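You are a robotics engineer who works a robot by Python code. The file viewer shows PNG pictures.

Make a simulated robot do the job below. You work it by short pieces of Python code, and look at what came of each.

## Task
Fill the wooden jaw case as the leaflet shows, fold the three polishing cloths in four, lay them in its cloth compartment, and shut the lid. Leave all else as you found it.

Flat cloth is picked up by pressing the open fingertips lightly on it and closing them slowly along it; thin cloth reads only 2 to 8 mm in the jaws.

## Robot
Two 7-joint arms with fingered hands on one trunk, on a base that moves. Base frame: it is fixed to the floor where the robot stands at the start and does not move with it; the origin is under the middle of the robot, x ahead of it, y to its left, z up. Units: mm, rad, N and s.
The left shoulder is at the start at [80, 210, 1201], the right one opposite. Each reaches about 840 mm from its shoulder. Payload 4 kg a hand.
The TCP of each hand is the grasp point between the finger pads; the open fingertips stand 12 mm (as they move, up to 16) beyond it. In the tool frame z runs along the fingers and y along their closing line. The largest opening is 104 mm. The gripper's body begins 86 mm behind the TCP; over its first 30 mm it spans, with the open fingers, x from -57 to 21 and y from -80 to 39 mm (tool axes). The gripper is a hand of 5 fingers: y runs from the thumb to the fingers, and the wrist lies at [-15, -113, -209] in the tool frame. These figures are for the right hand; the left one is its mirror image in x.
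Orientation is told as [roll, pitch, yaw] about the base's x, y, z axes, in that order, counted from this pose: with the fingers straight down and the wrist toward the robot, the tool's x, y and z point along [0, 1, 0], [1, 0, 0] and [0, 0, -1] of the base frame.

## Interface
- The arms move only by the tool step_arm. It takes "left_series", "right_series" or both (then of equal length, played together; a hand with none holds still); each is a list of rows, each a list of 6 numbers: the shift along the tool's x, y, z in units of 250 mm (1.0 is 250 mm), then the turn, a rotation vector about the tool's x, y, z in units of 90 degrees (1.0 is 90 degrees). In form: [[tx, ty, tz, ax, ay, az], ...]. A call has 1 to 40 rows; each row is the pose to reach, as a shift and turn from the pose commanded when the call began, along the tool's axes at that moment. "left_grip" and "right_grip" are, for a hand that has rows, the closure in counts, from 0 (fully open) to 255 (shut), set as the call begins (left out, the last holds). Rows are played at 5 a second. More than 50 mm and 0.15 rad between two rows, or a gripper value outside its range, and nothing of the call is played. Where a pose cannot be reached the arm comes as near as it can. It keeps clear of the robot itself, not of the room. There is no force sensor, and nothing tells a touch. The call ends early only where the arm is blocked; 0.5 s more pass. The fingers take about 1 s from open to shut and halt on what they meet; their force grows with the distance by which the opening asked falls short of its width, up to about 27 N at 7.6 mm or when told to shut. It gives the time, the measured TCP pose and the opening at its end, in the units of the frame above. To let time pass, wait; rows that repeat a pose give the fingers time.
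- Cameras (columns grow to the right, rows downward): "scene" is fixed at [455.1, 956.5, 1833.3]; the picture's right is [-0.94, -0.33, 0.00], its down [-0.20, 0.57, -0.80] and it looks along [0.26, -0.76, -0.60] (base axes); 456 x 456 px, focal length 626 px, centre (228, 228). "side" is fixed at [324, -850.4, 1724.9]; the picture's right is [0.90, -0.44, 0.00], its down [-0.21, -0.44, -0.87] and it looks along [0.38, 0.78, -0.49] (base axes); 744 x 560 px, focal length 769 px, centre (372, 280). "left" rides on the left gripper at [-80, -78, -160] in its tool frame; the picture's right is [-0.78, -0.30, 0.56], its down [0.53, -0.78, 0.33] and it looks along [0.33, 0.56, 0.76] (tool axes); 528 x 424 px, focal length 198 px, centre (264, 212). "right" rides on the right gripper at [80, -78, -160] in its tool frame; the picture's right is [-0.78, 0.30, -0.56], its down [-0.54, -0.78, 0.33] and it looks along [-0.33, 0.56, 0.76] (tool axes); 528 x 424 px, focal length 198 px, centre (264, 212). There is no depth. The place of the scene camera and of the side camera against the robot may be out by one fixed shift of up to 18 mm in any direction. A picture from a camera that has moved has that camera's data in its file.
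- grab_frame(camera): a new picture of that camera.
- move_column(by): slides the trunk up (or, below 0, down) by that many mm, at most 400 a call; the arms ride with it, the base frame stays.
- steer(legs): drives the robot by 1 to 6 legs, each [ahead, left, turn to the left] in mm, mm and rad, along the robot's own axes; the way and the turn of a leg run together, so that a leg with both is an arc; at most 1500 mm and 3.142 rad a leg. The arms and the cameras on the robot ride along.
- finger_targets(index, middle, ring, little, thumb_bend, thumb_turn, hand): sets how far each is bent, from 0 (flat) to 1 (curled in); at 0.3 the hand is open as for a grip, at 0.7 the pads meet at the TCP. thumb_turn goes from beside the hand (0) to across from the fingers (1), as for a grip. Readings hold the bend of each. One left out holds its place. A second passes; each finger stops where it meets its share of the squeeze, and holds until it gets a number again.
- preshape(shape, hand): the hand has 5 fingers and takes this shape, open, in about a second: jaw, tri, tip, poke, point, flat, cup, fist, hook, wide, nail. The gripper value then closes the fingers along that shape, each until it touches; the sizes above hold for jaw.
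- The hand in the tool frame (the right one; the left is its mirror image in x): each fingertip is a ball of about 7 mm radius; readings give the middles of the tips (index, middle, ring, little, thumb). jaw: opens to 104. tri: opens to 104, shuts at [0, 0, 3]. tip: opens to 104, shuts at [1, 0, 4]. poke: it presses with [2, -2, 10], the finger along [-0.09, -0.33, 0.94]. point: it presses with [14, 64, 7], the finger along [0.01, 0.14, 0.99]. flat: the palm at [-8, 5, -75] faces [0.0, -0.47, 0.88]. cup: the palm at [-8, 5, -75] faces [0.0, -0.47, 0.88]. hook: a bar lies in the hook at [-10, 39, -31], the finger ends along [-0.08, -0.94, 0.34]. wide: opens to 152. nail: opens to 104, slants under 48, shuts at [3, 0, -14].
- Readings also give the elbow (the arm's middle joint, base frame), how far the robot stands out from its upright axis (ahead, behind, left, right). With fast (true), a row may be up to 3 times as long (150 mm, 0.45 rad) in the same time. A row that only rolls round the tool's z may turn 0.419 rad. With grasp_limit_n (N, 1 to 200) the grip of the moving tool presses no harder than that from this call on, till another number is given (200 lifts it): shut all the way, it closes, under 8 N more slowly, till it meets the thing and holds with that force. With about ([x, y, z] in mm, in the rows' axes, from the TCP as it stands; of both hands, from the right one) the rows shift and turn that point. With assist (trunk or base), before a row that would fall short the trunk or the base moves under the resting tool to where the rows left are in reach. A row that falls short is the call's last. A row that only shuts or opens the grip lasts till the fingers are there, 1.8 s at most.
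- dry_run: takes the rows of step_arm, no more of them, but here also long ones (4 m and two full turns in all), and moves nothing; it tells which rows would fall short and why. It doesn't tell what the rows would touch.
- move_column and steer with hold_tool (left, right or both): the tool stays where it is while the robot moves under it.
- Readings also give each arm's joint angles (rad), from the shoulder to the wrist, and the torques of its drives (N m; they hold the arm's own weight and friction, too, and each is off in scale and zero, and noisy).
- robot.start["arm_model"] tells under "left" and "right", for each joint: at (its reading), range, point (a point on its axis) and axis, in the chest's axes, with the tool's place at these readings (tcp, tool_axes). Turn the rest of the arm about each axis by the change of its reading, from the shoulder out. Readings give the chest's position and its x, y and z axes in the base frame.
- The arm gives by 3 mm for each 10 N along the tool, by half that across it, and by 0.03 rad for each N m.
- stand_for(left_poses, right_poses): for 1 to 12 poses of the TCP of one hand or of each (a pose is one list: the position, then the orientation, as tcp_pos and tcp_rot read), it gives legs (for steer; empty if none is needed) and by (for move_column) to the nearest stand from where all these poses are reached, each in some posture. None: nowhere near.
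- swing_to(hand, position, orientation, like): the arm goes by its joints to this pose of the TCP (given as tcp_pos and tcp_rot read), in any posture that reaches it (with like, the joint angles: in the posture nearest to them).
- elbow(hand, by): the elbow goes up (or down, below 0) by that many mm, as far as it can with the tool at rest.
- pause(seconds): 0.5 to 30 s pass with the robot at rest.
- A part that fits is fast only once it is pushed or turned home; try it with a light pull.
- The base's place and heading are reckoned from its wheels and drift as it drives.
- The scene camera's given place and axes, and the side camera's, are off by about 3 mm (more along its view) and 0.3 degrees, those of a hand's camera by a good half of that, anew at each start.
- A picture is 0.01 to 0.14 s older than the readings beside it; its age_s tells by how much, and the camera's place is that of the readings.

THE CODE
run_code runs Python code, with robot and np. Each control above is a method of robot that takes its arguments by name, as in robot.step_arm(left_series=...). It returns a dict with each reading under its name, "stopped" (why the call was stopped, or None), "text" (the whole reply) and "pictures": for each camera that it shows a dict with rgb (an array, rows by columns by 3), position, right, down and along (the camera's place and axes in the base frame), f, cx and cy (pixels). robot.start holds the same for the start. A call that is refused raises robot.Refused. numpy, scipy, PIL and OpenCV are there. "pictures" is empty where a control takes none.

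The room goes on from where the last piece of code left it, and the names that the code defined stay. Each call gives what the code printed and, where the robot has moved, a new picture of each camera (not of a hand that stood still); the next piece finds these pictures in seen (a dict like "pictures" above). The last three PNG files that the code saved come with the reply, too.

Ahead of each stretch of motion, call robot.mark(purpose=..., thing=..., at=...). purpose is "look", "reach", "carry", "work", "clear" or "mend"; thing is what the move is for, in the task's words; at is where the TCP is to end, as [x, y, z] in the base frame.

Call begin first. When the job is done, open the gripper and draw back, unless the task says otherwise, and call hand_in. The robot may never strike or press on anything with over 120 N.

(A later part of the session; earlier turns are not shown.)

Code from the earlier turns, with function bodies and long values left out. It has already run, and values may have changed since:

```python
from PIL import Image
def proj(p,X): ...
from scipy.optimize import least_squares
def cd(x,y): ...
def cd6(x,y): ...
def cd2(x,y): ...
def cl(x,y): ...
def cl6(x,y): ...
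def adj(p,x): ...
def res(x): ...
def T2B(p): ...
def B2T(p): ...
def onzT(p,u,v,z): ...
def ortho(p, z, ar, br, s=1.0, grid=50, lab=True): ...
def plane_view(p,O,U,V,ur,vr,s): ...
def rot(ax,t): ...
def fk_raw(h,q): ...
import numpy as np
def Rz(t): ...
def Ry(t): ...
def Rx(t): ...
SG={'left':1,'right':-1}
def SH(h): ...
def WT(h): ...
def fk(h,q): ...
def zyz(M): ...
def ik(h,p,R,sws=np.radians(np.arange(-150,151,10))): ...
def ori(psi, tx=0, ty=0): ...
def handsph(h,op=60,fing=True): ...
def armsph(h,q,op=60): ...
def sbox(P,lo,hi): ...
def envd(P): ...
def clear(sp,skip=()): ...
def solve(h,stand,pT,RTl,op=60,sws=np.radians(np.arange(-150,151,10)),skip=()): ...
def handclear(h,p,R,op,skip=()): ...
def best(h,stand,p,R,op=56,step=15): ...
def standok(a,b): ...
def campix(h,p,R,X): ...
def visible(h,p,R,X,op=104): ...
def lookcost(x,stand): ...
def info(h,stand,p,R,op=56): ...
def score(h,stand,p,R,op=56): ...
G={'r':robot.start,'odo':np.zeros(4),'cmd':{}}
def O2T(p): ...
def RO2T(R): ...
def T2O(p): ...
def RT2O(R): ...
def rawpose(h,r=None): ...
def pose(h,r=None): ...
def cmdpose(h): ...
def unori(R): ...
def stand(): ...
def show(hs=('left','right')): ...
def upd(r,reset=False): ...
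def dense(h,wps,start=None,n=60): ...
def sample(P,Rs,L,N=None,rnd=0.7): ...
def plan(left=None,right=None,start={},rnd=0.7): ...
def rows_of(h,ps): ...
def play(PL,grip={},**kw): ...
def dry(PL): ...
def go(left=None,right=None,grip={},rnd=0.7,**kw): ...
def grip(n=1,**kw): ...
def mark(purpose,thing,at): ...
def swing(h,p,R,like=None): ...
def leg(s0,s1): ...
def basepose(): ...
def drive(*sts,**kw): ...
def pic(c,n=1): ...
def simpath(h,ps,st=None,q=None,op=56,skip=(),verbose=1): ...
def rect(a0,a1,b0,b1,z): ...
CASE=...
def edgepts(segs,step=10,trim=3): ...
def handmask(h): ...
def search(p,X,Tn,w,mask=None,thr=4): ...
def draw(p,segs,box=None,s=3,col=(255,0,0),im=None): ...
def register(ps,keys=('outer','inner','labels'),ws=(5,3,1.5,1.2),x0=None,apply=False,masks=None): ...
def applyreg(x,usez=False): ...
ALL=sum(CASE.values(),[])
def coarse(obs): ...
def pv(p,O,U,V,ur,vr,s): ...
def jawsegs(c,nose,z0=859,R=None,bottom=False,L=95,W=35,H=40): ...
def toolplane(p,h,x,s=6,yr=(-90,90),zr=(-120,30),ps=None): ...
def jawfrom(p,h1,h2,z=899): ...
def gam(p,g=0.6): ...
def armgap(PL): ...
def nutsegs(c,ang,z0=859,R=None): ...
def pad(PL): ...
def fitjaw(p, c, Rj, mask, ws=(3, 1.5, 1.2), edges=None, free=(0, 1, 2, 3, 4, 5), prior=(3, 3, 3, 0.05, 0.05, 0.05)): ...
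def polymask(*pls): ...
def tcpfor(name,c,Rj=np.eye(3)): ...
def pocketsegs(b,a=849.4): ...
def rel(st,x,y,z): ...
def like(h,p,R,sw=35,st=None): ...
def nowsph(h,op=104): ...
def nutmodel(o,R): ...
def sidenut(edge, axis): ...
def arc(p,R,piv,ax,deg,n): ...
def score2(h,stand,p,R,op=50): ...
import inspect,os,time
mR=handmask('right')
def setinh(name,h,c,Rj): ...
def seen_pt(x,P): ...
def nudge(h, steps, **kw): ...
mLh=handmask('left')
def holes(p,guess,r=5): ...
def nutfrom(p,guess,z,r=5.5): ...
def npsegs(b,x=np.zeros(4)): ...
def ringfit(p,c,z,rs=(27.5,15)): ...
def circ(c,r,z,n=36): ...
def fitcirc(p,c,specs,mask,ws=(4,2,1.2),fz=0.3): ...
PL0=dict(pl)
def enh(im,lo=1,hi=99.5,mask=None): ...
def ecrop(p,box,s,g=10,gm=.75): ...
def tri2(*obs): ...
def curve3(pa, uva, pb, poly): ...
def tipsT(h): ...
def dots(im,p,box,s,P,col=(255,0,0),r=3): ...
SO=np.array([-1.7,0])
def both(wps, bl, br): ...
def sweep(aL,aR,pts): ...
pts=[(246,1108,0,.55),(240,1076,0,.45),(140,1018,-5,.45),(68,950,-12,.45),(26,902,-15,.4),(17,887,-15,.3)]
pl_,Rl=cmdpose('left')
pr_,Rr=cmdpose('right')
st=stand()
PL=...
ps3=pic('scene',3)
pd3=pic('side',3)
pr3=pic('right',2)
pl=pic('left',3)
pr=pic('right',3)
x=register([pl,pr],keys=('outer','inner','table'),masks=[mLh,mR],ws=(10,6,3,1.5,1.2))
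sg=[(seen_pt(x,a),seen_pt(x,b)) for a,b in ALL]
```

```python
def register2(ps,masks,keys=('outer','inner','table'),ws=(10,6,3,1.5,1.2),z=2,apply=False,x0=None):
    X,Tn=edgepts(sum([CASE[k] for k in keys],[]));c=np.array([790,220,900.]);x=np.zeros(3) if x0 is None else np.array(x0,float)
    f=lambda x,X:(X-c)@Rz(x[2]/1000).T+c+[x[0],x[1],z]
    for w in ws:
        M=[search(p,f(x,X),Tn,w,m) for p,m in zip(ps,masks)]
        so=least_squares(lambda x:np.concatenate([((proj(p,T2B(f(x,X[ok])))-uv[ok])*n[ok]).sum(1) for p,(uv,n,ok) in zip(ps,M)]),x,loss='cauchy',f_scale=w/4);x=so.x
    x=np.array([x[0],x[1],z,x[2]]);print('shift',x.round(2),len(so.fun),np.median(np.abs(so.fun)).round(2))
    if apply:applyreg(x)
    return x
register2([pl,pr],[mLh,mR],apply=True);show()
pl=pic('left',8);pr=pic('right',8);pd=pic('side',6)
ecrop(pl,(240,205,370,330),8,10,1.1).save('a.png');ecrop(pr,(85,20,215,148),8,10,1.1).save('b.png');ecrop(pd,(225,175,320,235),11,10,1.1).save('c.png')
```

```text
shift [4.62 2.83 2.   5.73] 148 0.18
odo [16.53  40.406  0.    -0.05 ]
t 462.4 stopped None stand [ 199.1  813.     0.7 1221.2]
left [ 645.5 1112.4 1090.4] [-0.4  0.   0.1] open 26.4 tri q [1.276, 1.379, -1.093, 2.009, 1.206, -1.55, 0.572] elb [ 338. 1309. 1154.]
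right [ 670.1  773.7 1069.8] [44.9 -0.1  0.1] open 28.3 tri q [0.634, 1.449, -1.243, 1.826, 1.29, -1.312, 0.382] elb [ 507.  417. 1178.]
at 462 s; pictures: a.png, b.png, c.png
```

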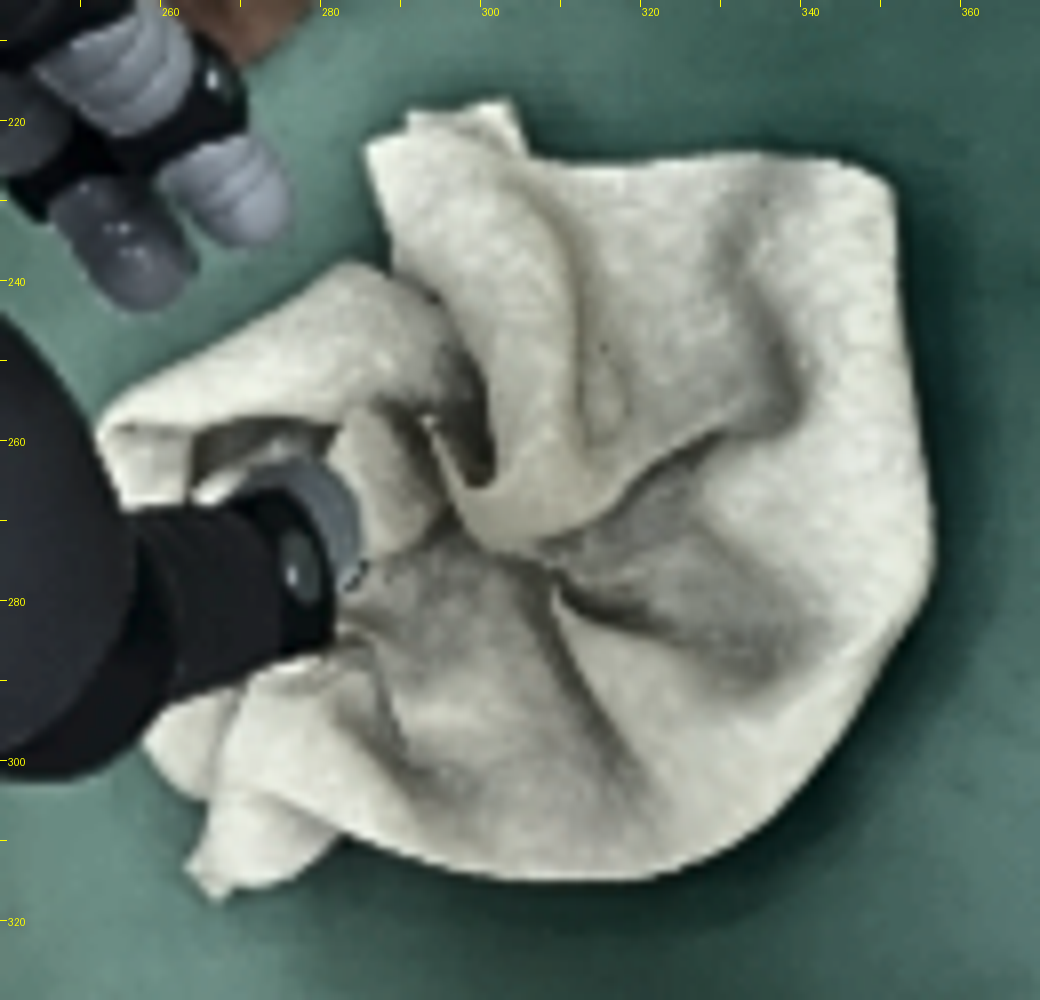

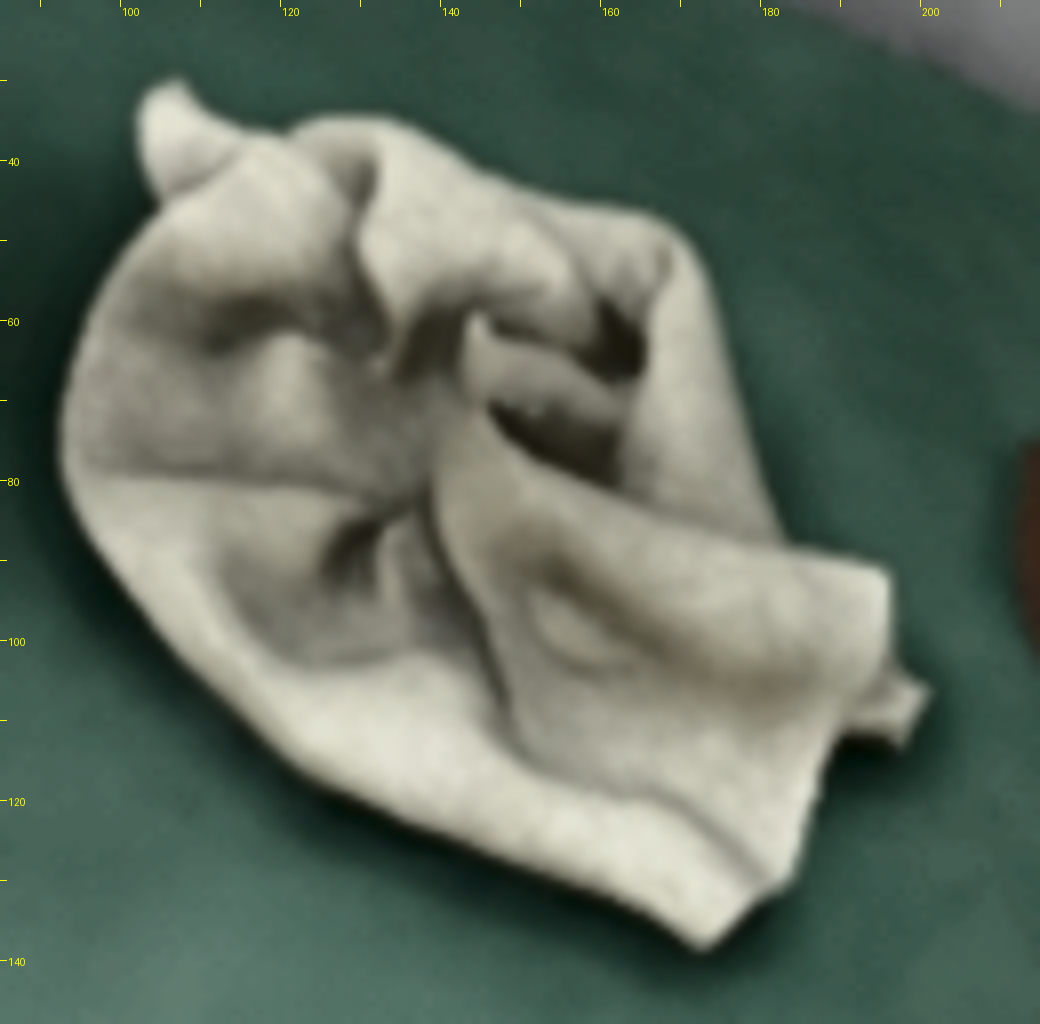

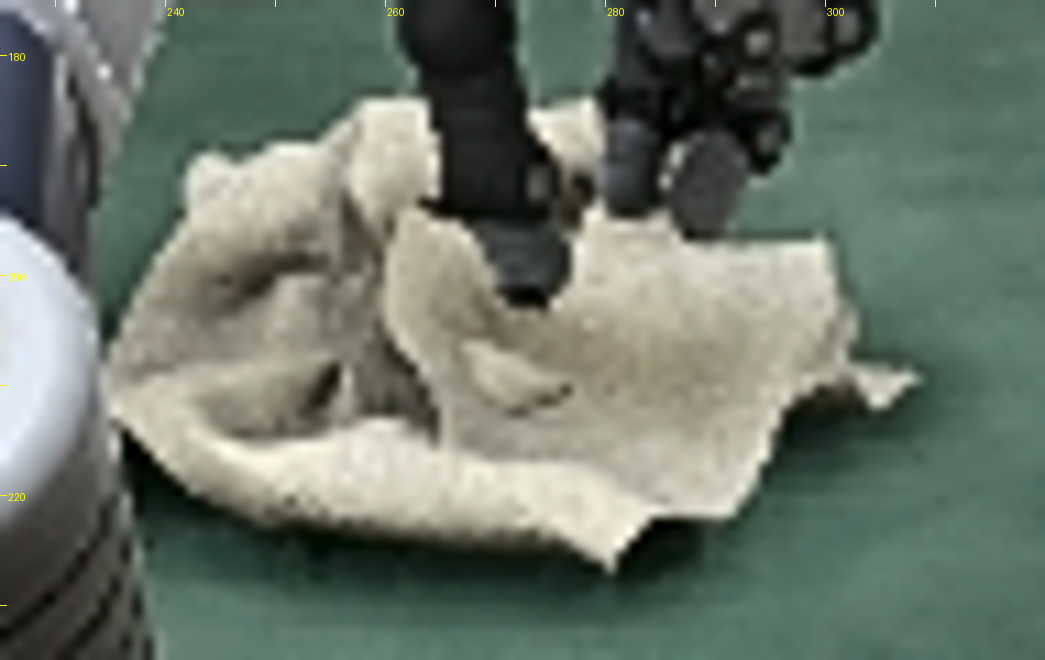

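```python
for nm,o in dict(K1=[(pl,265,315),(pr,106,30)],K2a=[(pl,303.5,217.5),(pr,198,113.5)],K2b=[(pl,291,219),(pr,201.5,106.5)],K3=[(pl,352,229),(pr,172.5,139)],K4=[(pl,285.5,223.5),(pr,196,92)],K5=[(pl,252,259),(pr,170,49)],K6=[(pl,293.5,257),(pr,144.5,59)],K7=[(pl,335,224),(pr,184,129)]).items():
    print(nm,end=' ');tri2(*o)
for u,v in[(280.5,226.7),(305,212.3),(309,209.3),(300,196.7),(291.5,222)]:print(onzT(pd,u+SO[0],v,865),onzT(pd,u+SO[0],v,885))
ortho(gam(pl,1.1),868,(550,820),(1020,1320),3.3,20).save('a.png');ortho(gam(PL0,1.1),868,(550,820),(1020,1320),3.3,20).save('b.png')
```

```text
K1 [ 628.8 1271.4  885.9] miss [1.1, 1.1]
K2a [ 774.9 1117.7  867.6] miss [0.3, 0.3]
K2b [ 793.8 1146.8  860.9] miss [1.2, 1.2]
K3 [ 701.  1047.   862.4] miss [0.4, 0.4]
K4 [ 771.9 1152.4  894.4] miss [0.7, 0.7]
K5 [ 739.9 1254.5  900.5] miss [1.5, 1.5]
K6 [ 670.5 1144.7  948.4] miss [7.5, 7.5]
K7 [ 726.1 1067.8  870.1] miss [2.0, 2.0]
[ 695.8 1042.2  865. ] [691.  999.9 885. ]
[ 772.3 1116.4  865. ] [ 765.7 1072.4  885. ]
[ 786.  1133.4  865. ] [ 779.1 1088.9  885. ]
[ 776.4 1224.6  865. ] [ 769.7 1178.   885. ]
[ 727.7 1064.   865. ] [ 722.1 1021.2  885. ]
at 462 s; pictures: a.png, b.png
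```

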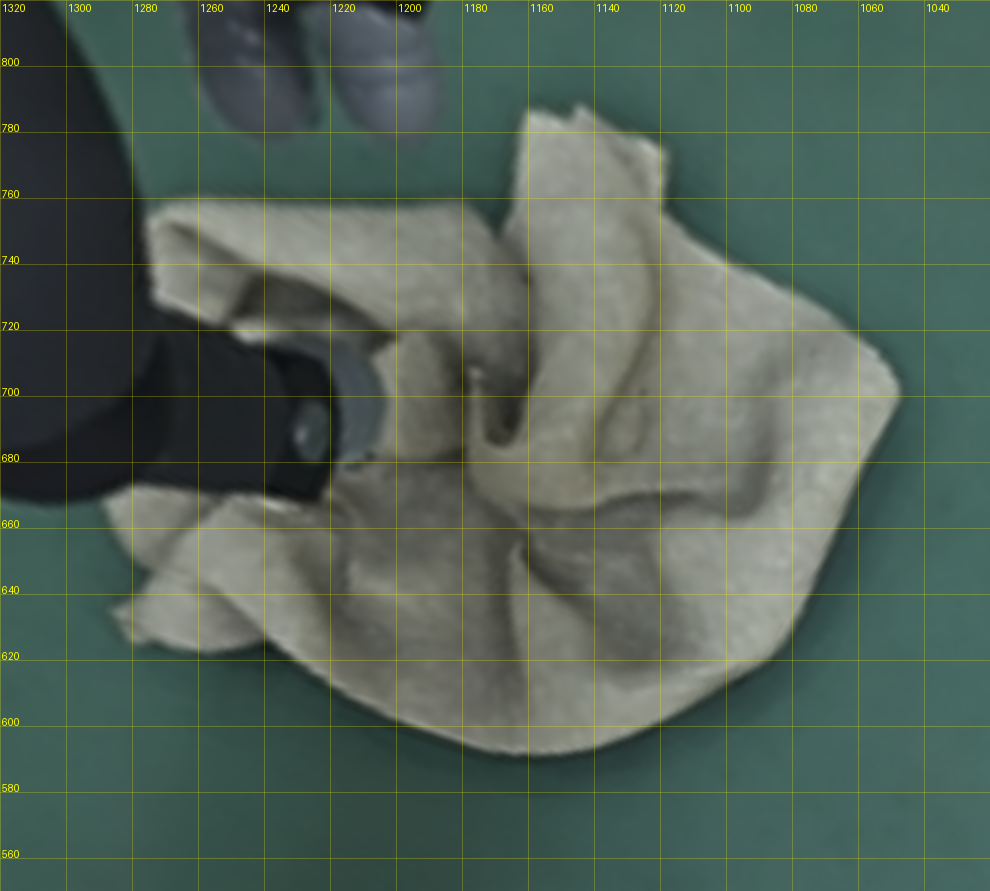

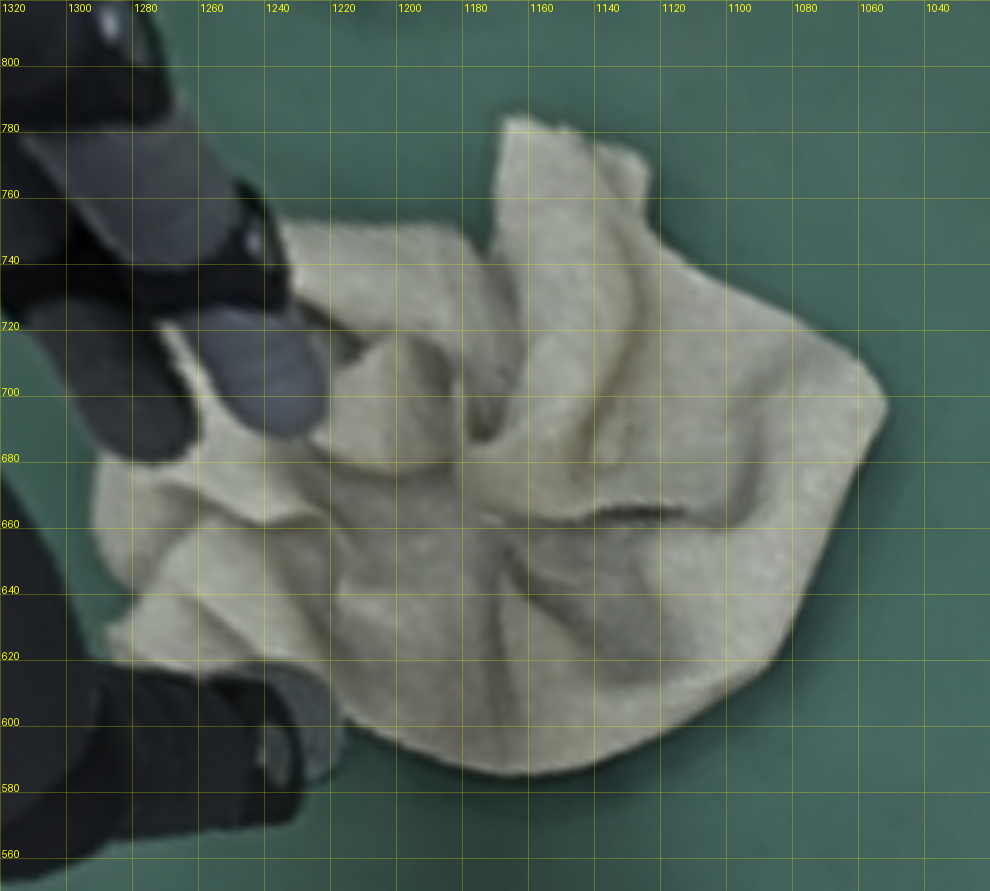

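```python
PL=plan(left=[((740,1200,1080),ori(-25))],right=[((690,960,1000),ori(68,-5)),((695,1020,945),ori(78,-8),.8)])
for h in SG:simpath(h,PL[h],op=36)
print(armgap(PL))
mark('reach','cream cloth',(699,1060,872))
play(PL,{'right':165});show()
pl2=pic('left',6);pr2=pic('right',6)
ecrop(pr2,(150,120,330,300),6,10,1.1).save('a.png');ecrop(pl2,(300,200,528,424),4.5,20,1.1).save('b.png')
```

```text
left rows 9 clear (74.2, 'wall2', 35, 2) margin (0.49, 6, 0) end sw 66 [ 1.18  1.44 -1.14  1.36  1.55 -1.34 -0.33]
right rows 9 clear (72.5, 'table', 6, 8) margin (0.71, 6, 0) end sw 69 [-0.05  1.23 -1.34  1.1   1.4  -0.85 -0.34]
[205, 200, 194, 188, 162, 143, 139, 141, 142]
left joints allow a turn about the tool's z of: [1.222, -2.967] | right joints allow a turn about the tool's z of: [2.443, -0.873]
t 464.8 stopped None stand [ 198.5  814.1    0.7 1220.5]
left [ 739.8 1202.4 1081.5] [-25.2   0.1  -0.1] open 26.4 tri q [1.14, 1.374, -1.033, 1.349, 1.454, -1.424, -0.34] elb [ 378. 1296. 1152.]
right [ 695.3 1023.9  946.5] [77.9 -8.   0.1] open 37.3 tri q [-0.063, 1.223, -1.309, 1.087, 1.377, -0.871, -0.337] elb [ 560.  602. 1114.]
at 465 s; pictures: scene, right, left, side, a.png, b.png
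```

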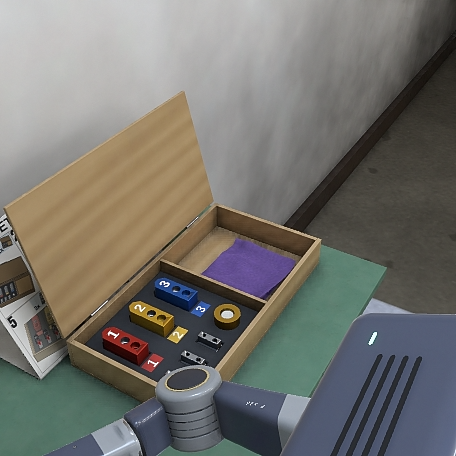

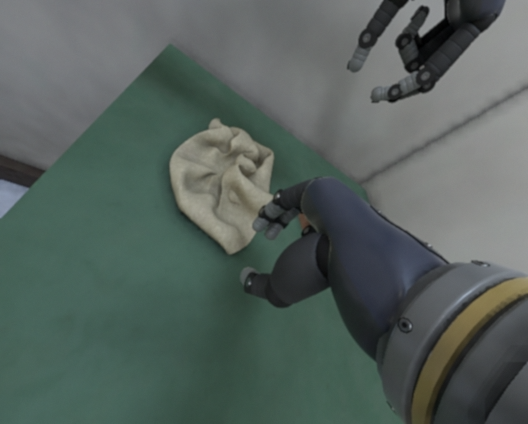

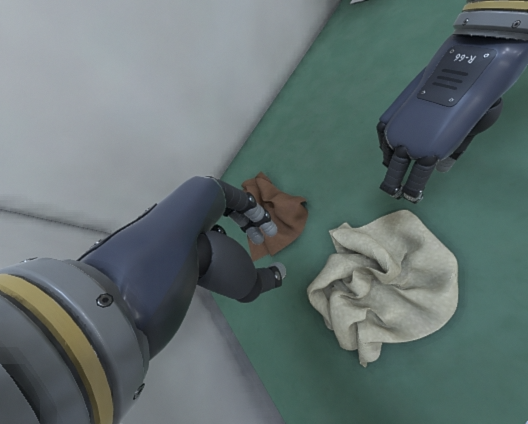

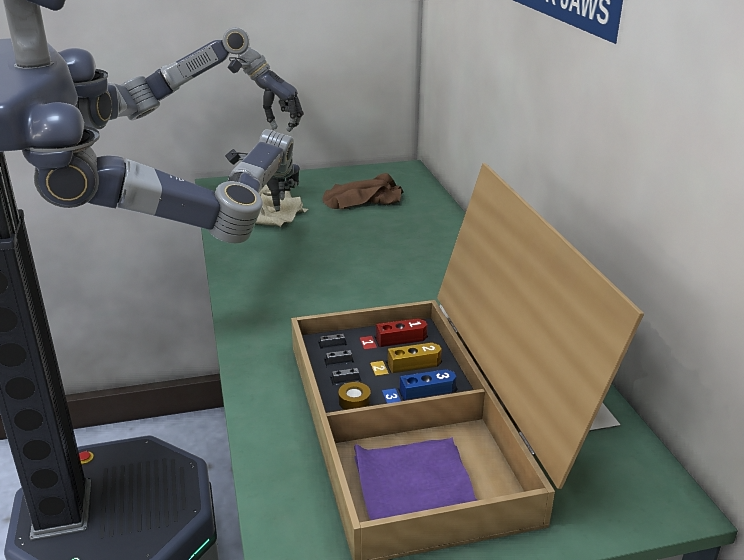

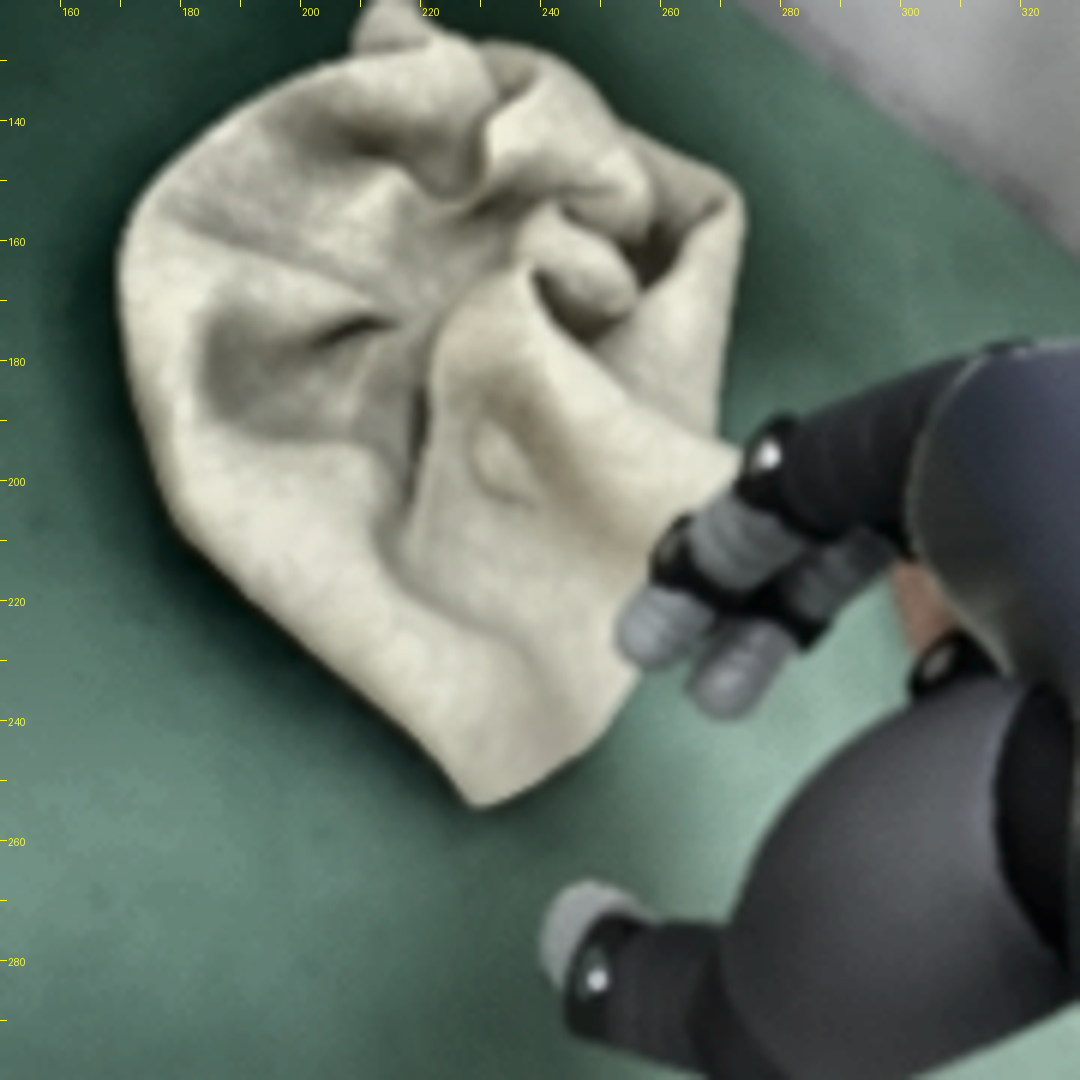

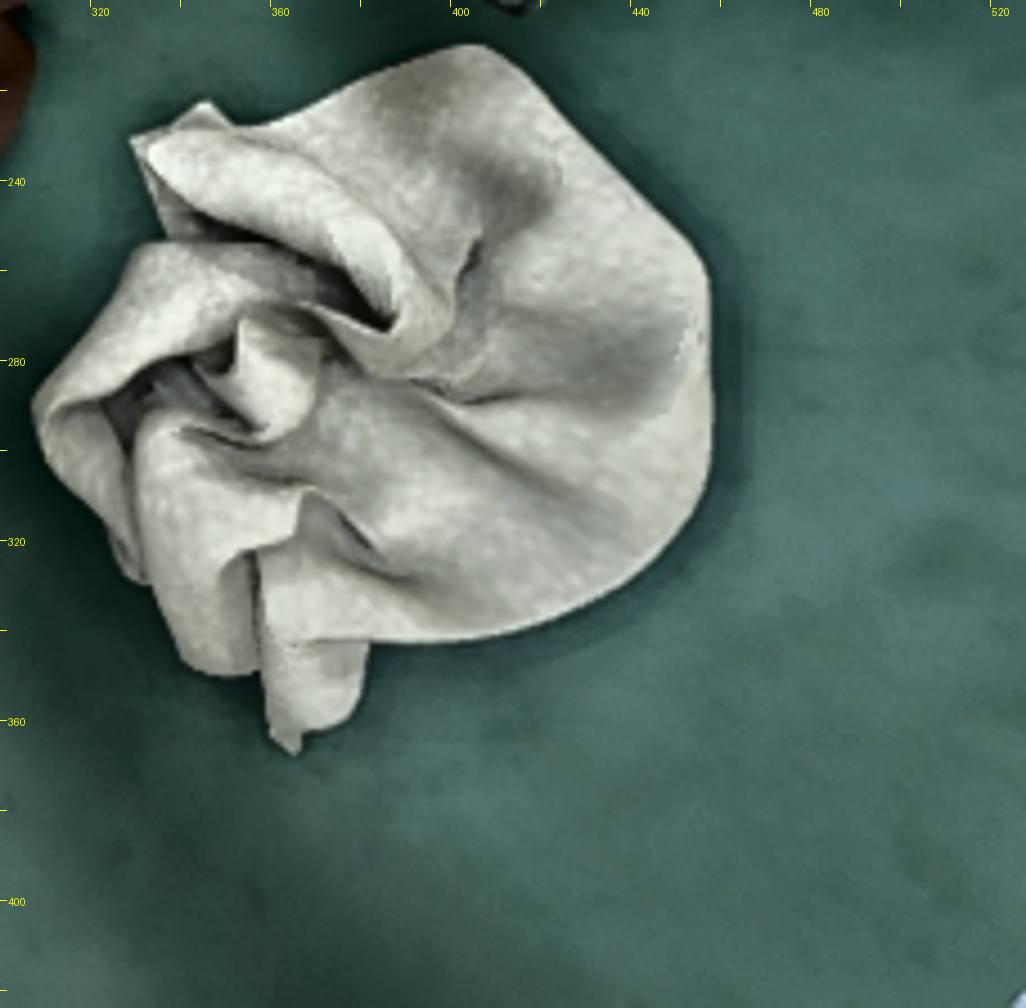

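```python
im=Image.new('RGB',(1400,720));im.paste(ecrop(pl2,(315,210,375,270),11.5,10,1.1),(0,0));im.paste(ecrop(pl2,(335,320,395,380),11.5,10,1.1),(700,0));im.save('a.png')
tri2((pl2,329,230.7),(pl,291,219),(pr,201.5,106.5));tri2((pl2,346,222.5),(pl,303.5,217.5),(pr,198,113.5));tri2((pl2,332.5,234),(pl,285.5,223.5),(pr,196,92))
tri2((pl2,366,367.5),(pl,267,317));tri2((pl2,360,363),(pl,263.5,313));tri2((pl2,379,357),(pl,276,314));tri2((pl2,381,343),(pl,282,309.5));tri2((pl2,359,343),(pl,266.5,304))
st=stand()
for psi in(-20,0,20):
    print(psi,[(round(s[0],2),round(s[1]),s[3][:2]) for s in solve('left',st,np.array([632,1258,878.]),ori(psi),30,np.radians([20,35,50,65]),skip=('table',)) if s[2][1]>0 and s[2][5]<0])
```

```text
[ 793.1 1145.8  862.2] miss [0.5, 1.4, 1.1]
[ 773.6 1116.2  869.8] miss [0.6, 1.0, 0.6]
[ 769.9 1149.5  897.9] miss [1.1, 1.8, 1.0]
[ 625.6 1279.3  868.6] miss [0.1, 0.1]
[ 633.7 1278.2  878.4] miss [0.1, 0.1]
[ 622.3 1253.1  875.6] miss [0.3, 0.3]
[ 627.8 1238.7  870.8] miss [2.0, 2.0]
[ 645.9 1256.4  890.9] miss [2.5, 2.5]
-20 [(np.float64(0.47), 20, (81.0, 'wall2')), (np.float64(0.36), 35, (80.1, 'wall2')), (np.float64(0.25), 50, (79.6, 'wall2')), (np.float64(0.22), 65, (79.3, 'wall2'))]
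0 [(np.float64(0.48), 20, (117.8, 'wall2')), (np.float64(0.27), 35, (116.9, 'wall2')), (np.float64(0.18), 50, (116.3, 'wall2')), (np.float64(0.16), 65, (112.8, 'wall2'))]
20 [(np.float64(0.45), 20, (125.2, 'wall2')), (np.float64(0.25), 35, (125.2, 'wall2')), (np.float64(0.18), 50, (125.2, 'wall2')), (np.float64(0.18), 65, (113.4, 'wall2'))]
at 465 s; pictures: a.png
```

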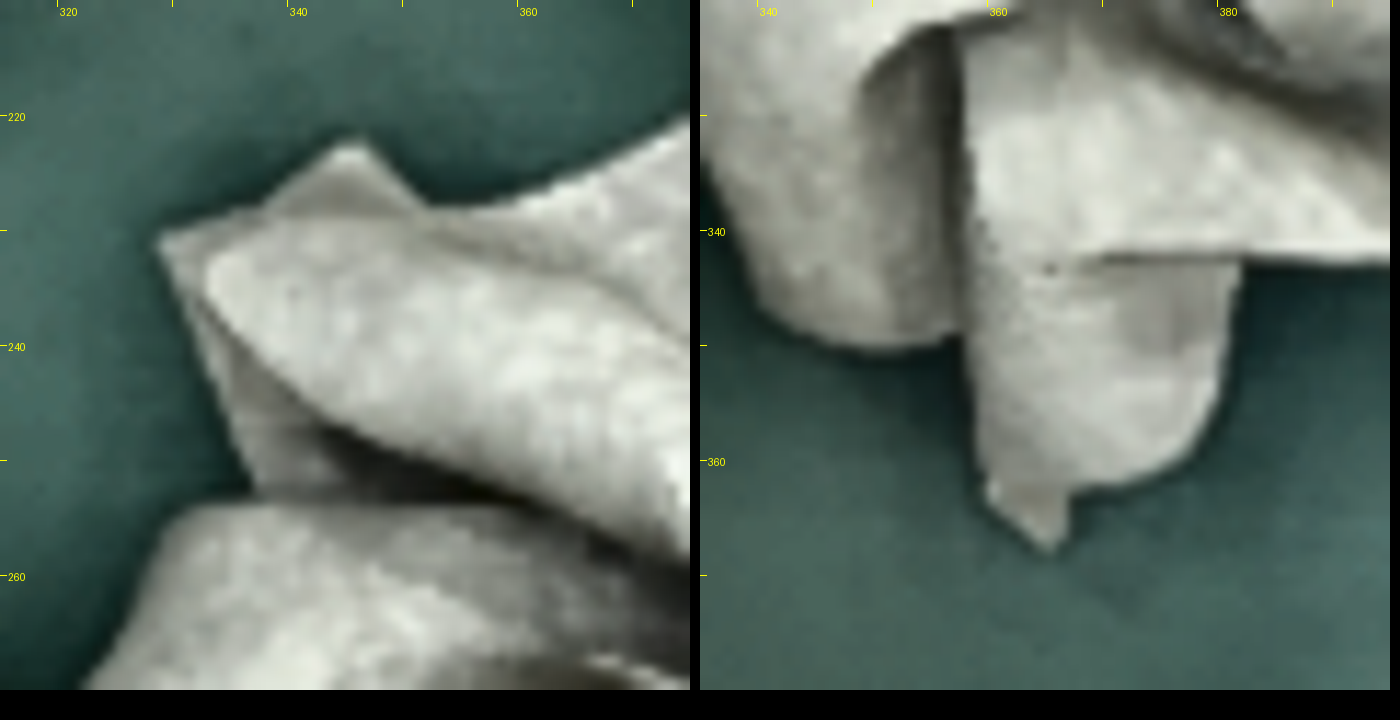

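```python
PL=plan(left=[((785,1150,1000),ori(-70),.8),((783,1133,925),ori(-90),.7)],right=[((670,850,1000),ori(65,-25)),((655,690,1050),ori(55,-50))])
for h in SG:simpath(h,PL[h],op=46)
print(armgap(PL))
mark('reach','cream cloth',(781,1133,872))
play(PL,{'left':148,'right':95});show()
pl3=pic('left',4)
ecrop(pl3,(230,190,370,330),7,10,1.1).save('a.png')
```

```text
left rows 13 clear (55.0, 'table', 0, 12) margin (0.34, 6, 12) end sw 60 [ 0.6   1.3  -1.09  0.48  1.66 -1.66 -1.74]
right rows 13 clear (73.8, 'table', 6, 0) margin (0.3, 1, 12) end sw 42 [ 1.56  0.66 -1.5   1.95  1.88 -0.84 -1.05]
[143, 147, 157, 169, 182, 195, 211, 230, 265, 302, 342, 379, 393]
left joints allow a turn about the tool's z of: [0.175, -4.014] | right joints allow a turn about the tool's z of: [2.967, -2.967]
t 468.0 stopped None stand [ 198.7  812.4    0.7 1221.1]
left [ 782.  1134.   924.9] [-90.   0.   0.] open 43.5 tri q [0.606, 1.309, -1.096, 0.475, 1.667, -1.663, -1.751] elb [ 498. 1203. 1137.]
right [ 655.7  690.2 1050.1] [ 54.8 -50.   -0.1] open 63.8 tri q [1.546, 0.62, -1.456, 1.95, 1.829, -0.874, -1.031] elb [264. 431. 977.]
at 468 s; pictures: scene, right, left, side, a.png
```

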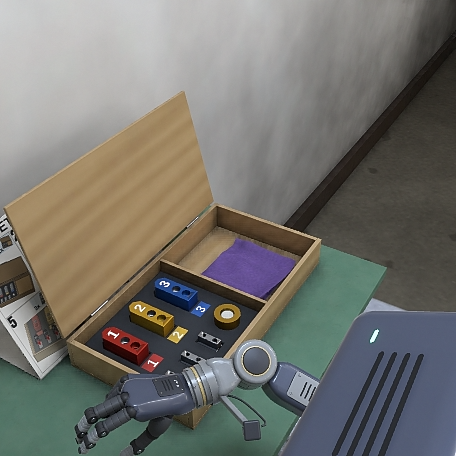

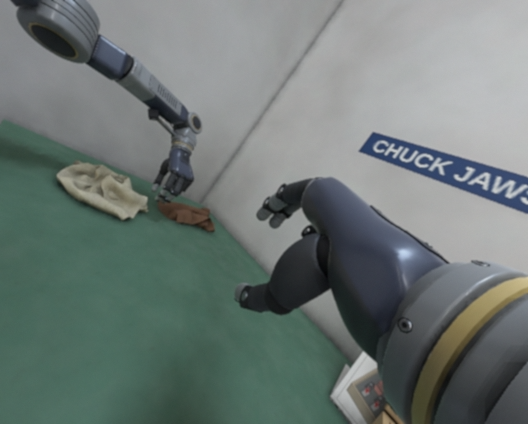

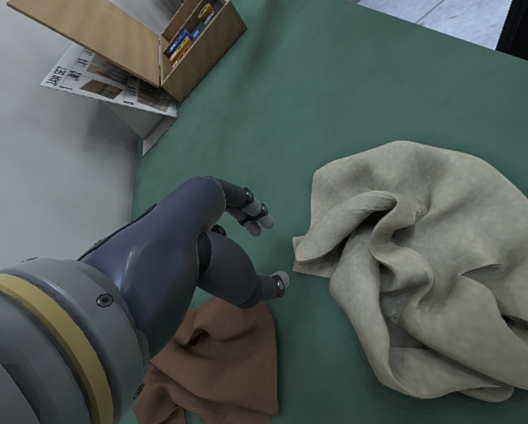

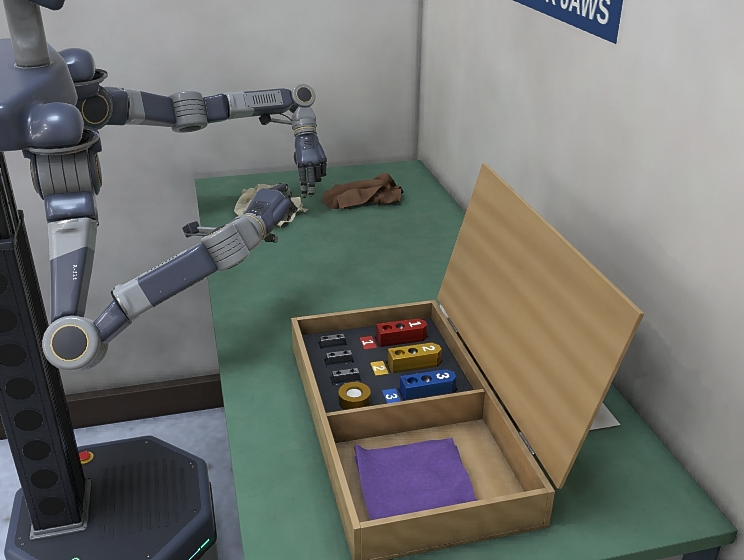

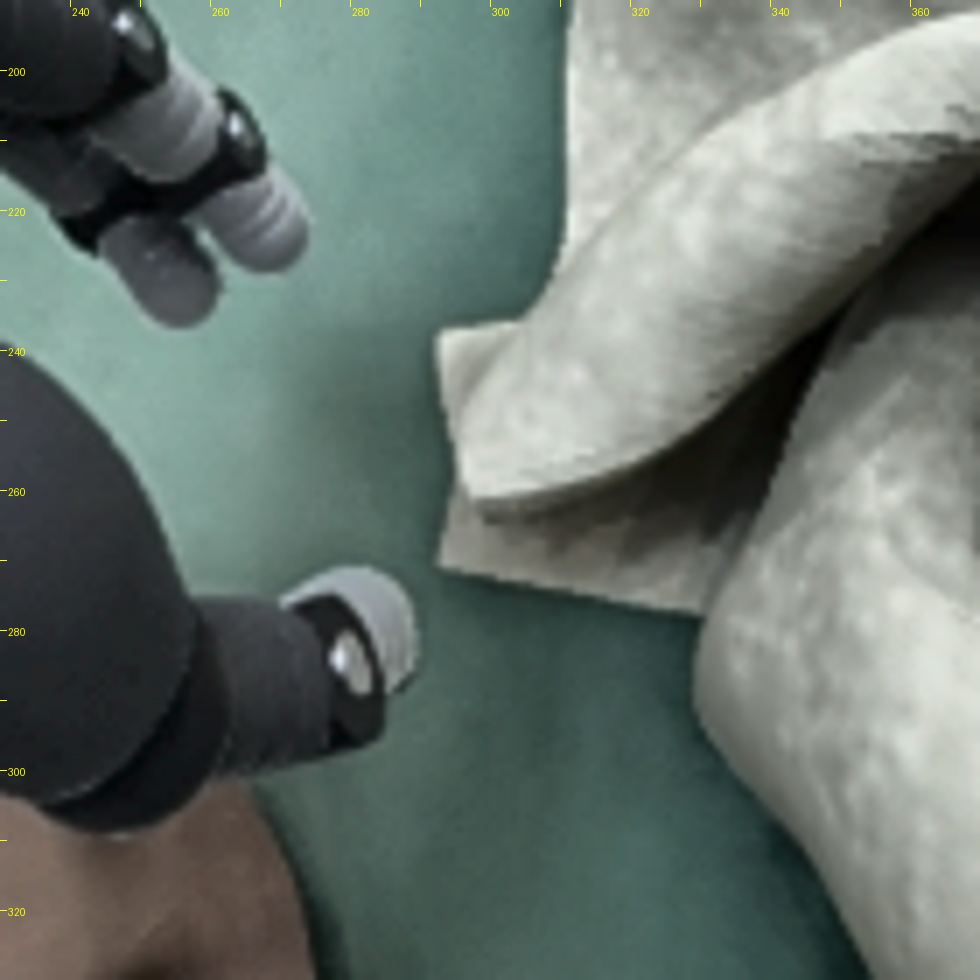

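```python
A_=tri2((pl3,292.7,270.7),(pl2,329,230.7),(pl,291,219));B_=tri2((pl3,292.3,237),(pl2,346,222.5),(pl,303.5,217.5));tri2((pl3,297,261),(pl2,332.5,234))
G['cmd'].pop('left',None)
go(left=[((786,1135,895),ori(-92),.5),((782,1135,873.5),ori(-92),.25)])
print(G['r']['left_fingertips'],G['r']['left_joint torques'])
pl4=pic('left',1);ecrop(pl4,(220,180,360,320),7,10,1.1).save('a.png')
```

```text
[ 792.3 1145.7  863.6] miss [0.8, 0.5, 1.3]
[ 770.2 1115.7  878.3] miss [1.5, 1.0, 1.3]
[ 771.3 1148.3  895.5] miss [0.4, 0.4]
left joints allow a turn about the tool's z of: [0.0, -4.014]
t 469.4 stopped None stand [ 198.6  812.2    0.7 1221.1]
left [ 783.  1135.   872.4] [-91.8   0.1   0. ] open 43.5 tri q [0.522, 1.267, -1.086, 0.286, 1.637, -1.621, -1.918] elb [ 510. 1184. 1123.]
[[-7.8, 29.1, 4.1], [8.4, 28.6, 3.6], [24.0, -7.1, -54.6], [34.6, -9.0, -61.5], [-0.5, -29.9, 2.7]] [-0.12, 14.23, 1.97, 1.62, 0.77, -0.46, 0.16]
at 469 s; pictures: scene, left, side, a.png
```

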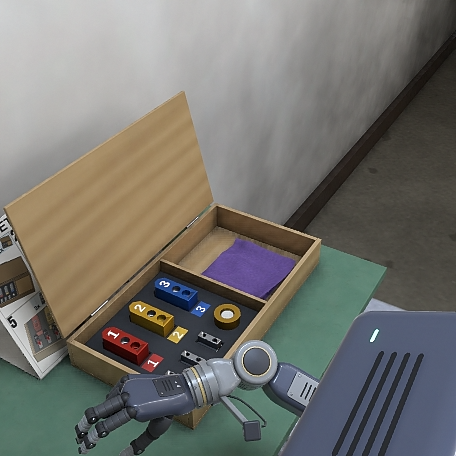

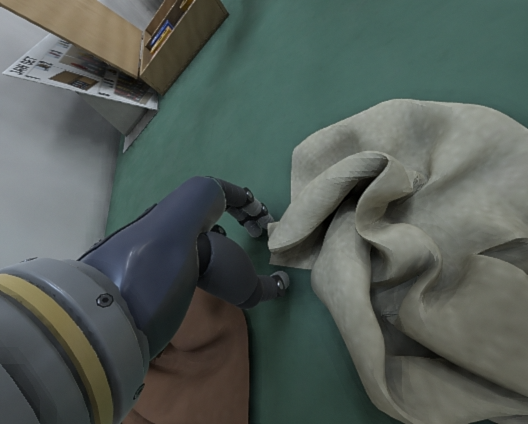

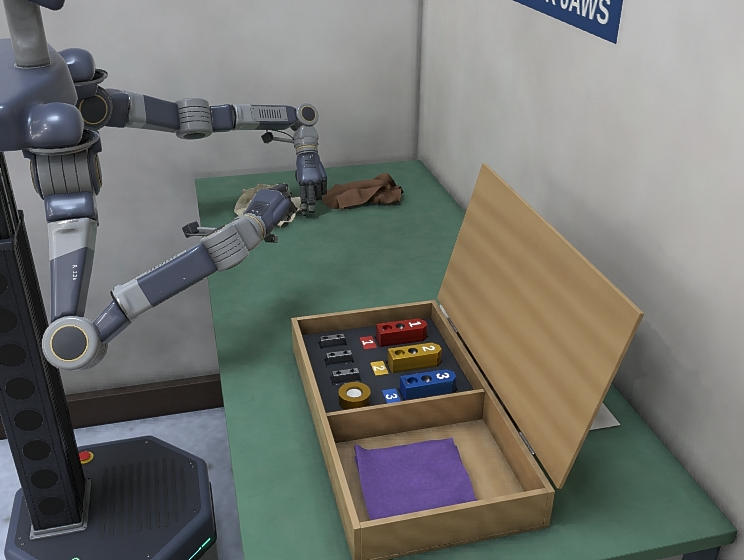

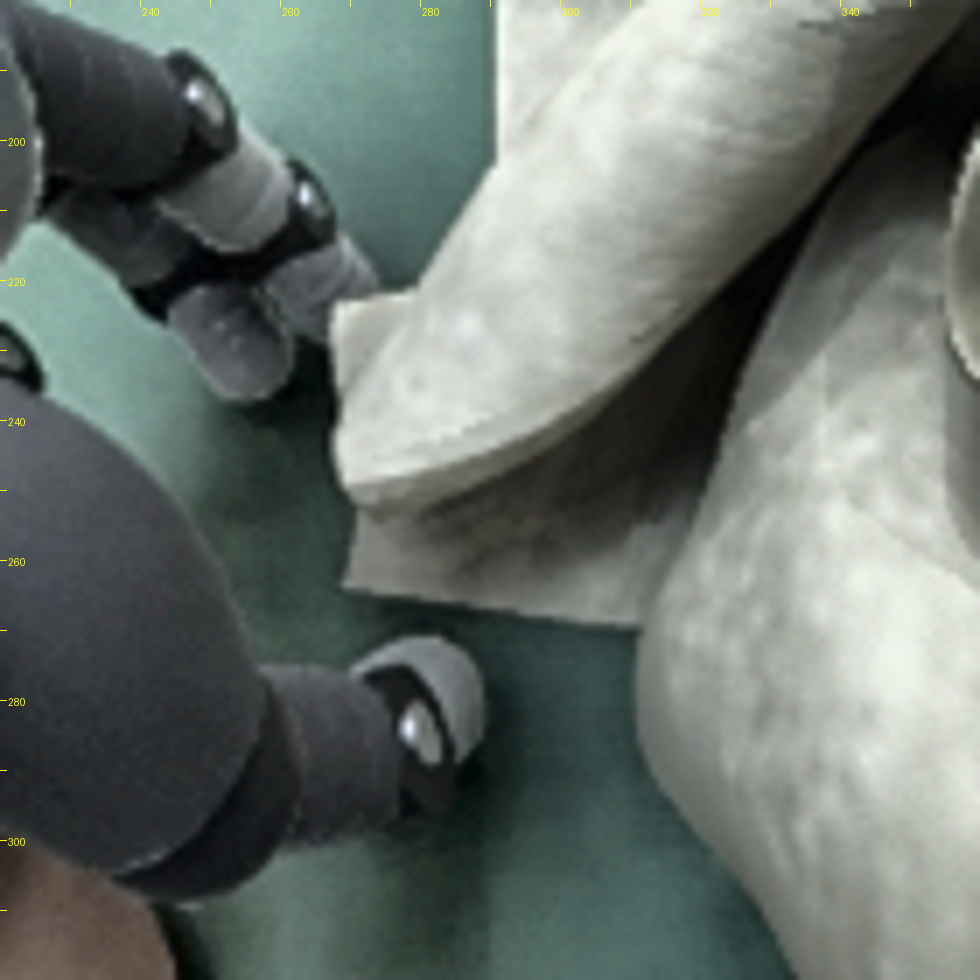

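```python
mark('work','cream cloth',(800,1120,925))
p,R=cmdpose('left')
play({'left':[(p+[-4,0,-.5],R)]*3},{'left':255},grasp_limit_n=7);show(['left']);print(G['r']['left_fingertips'])
grip(left=255,n=2,grasp_limit_n=200);print(G['r']['left_fingertips'])
pl4=pic('left',1);ecrop(pl4,(220,180,360,320),7,10,1.1).save('a.png')
nudge('left',[((2,0,8),0,.25),((20,-15,50),4,.5)])
pl4=pic('left',1);ecrop(pl4,(220,160,400,340),5.5,10,1.1).save('b.png')
```

```text
left joints allow a turn about the tool's z of: [0.175, -4.014]
t 470.5 stopped None stand [ 198.5  812.3    0.7 1221.1]
left [ 779.3 1135.6  873.9] [-91.8   0.1   0. ] open 17.3 tri q [0.548, 1.253, -1.087, 0.34, 1.632, -1.621, -1.894] elb [ 502. 1189. 1118.]
[[-9.7, 11.6, 3.3], [9.2, 14.7, 4.1], [24.0, -7.1, -54.6], [34.6, -9.0, -61.5], [-0.7, -19.0, 2.8]]
left joints allow a turn about the tool's z of: [0.175, -4.014]
t 471.6 stopped None stand [ 198.3  812.2    0.7 1221.1]
left [ 779.2 1135.7  874.4] [-91.8   0.1   0. ] open 0.1 tri q [0.548, 1.253, -1.087, 0.34, 1.632, -1.621, -1.892] elb [ 502. 1189. 1118.]
[[-8.3, 2.1, 3.4], [7.9, 1.5, 5.1], [24.0, -7.1, -54.6], [34.6, -9.0, -61.5], [1.1, -8.5, 5.2]]
left joints allow a turn about the tool's z of: [0.175, -3.84]
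t 473.8 stopped None stand [ 198.6  812.3    0.7 1221.1]
left [ 798.2 1119.4  923.3] [-88.4  -0.   -0.2] open 0.1 tri q [0.531, 1.321, -1.045, 0.386, 1.63, -1.642, -1.744] elb [ 511. 1189. 1138.]
at 474 s; pictures: scene, left, side, a.png, b.png
```

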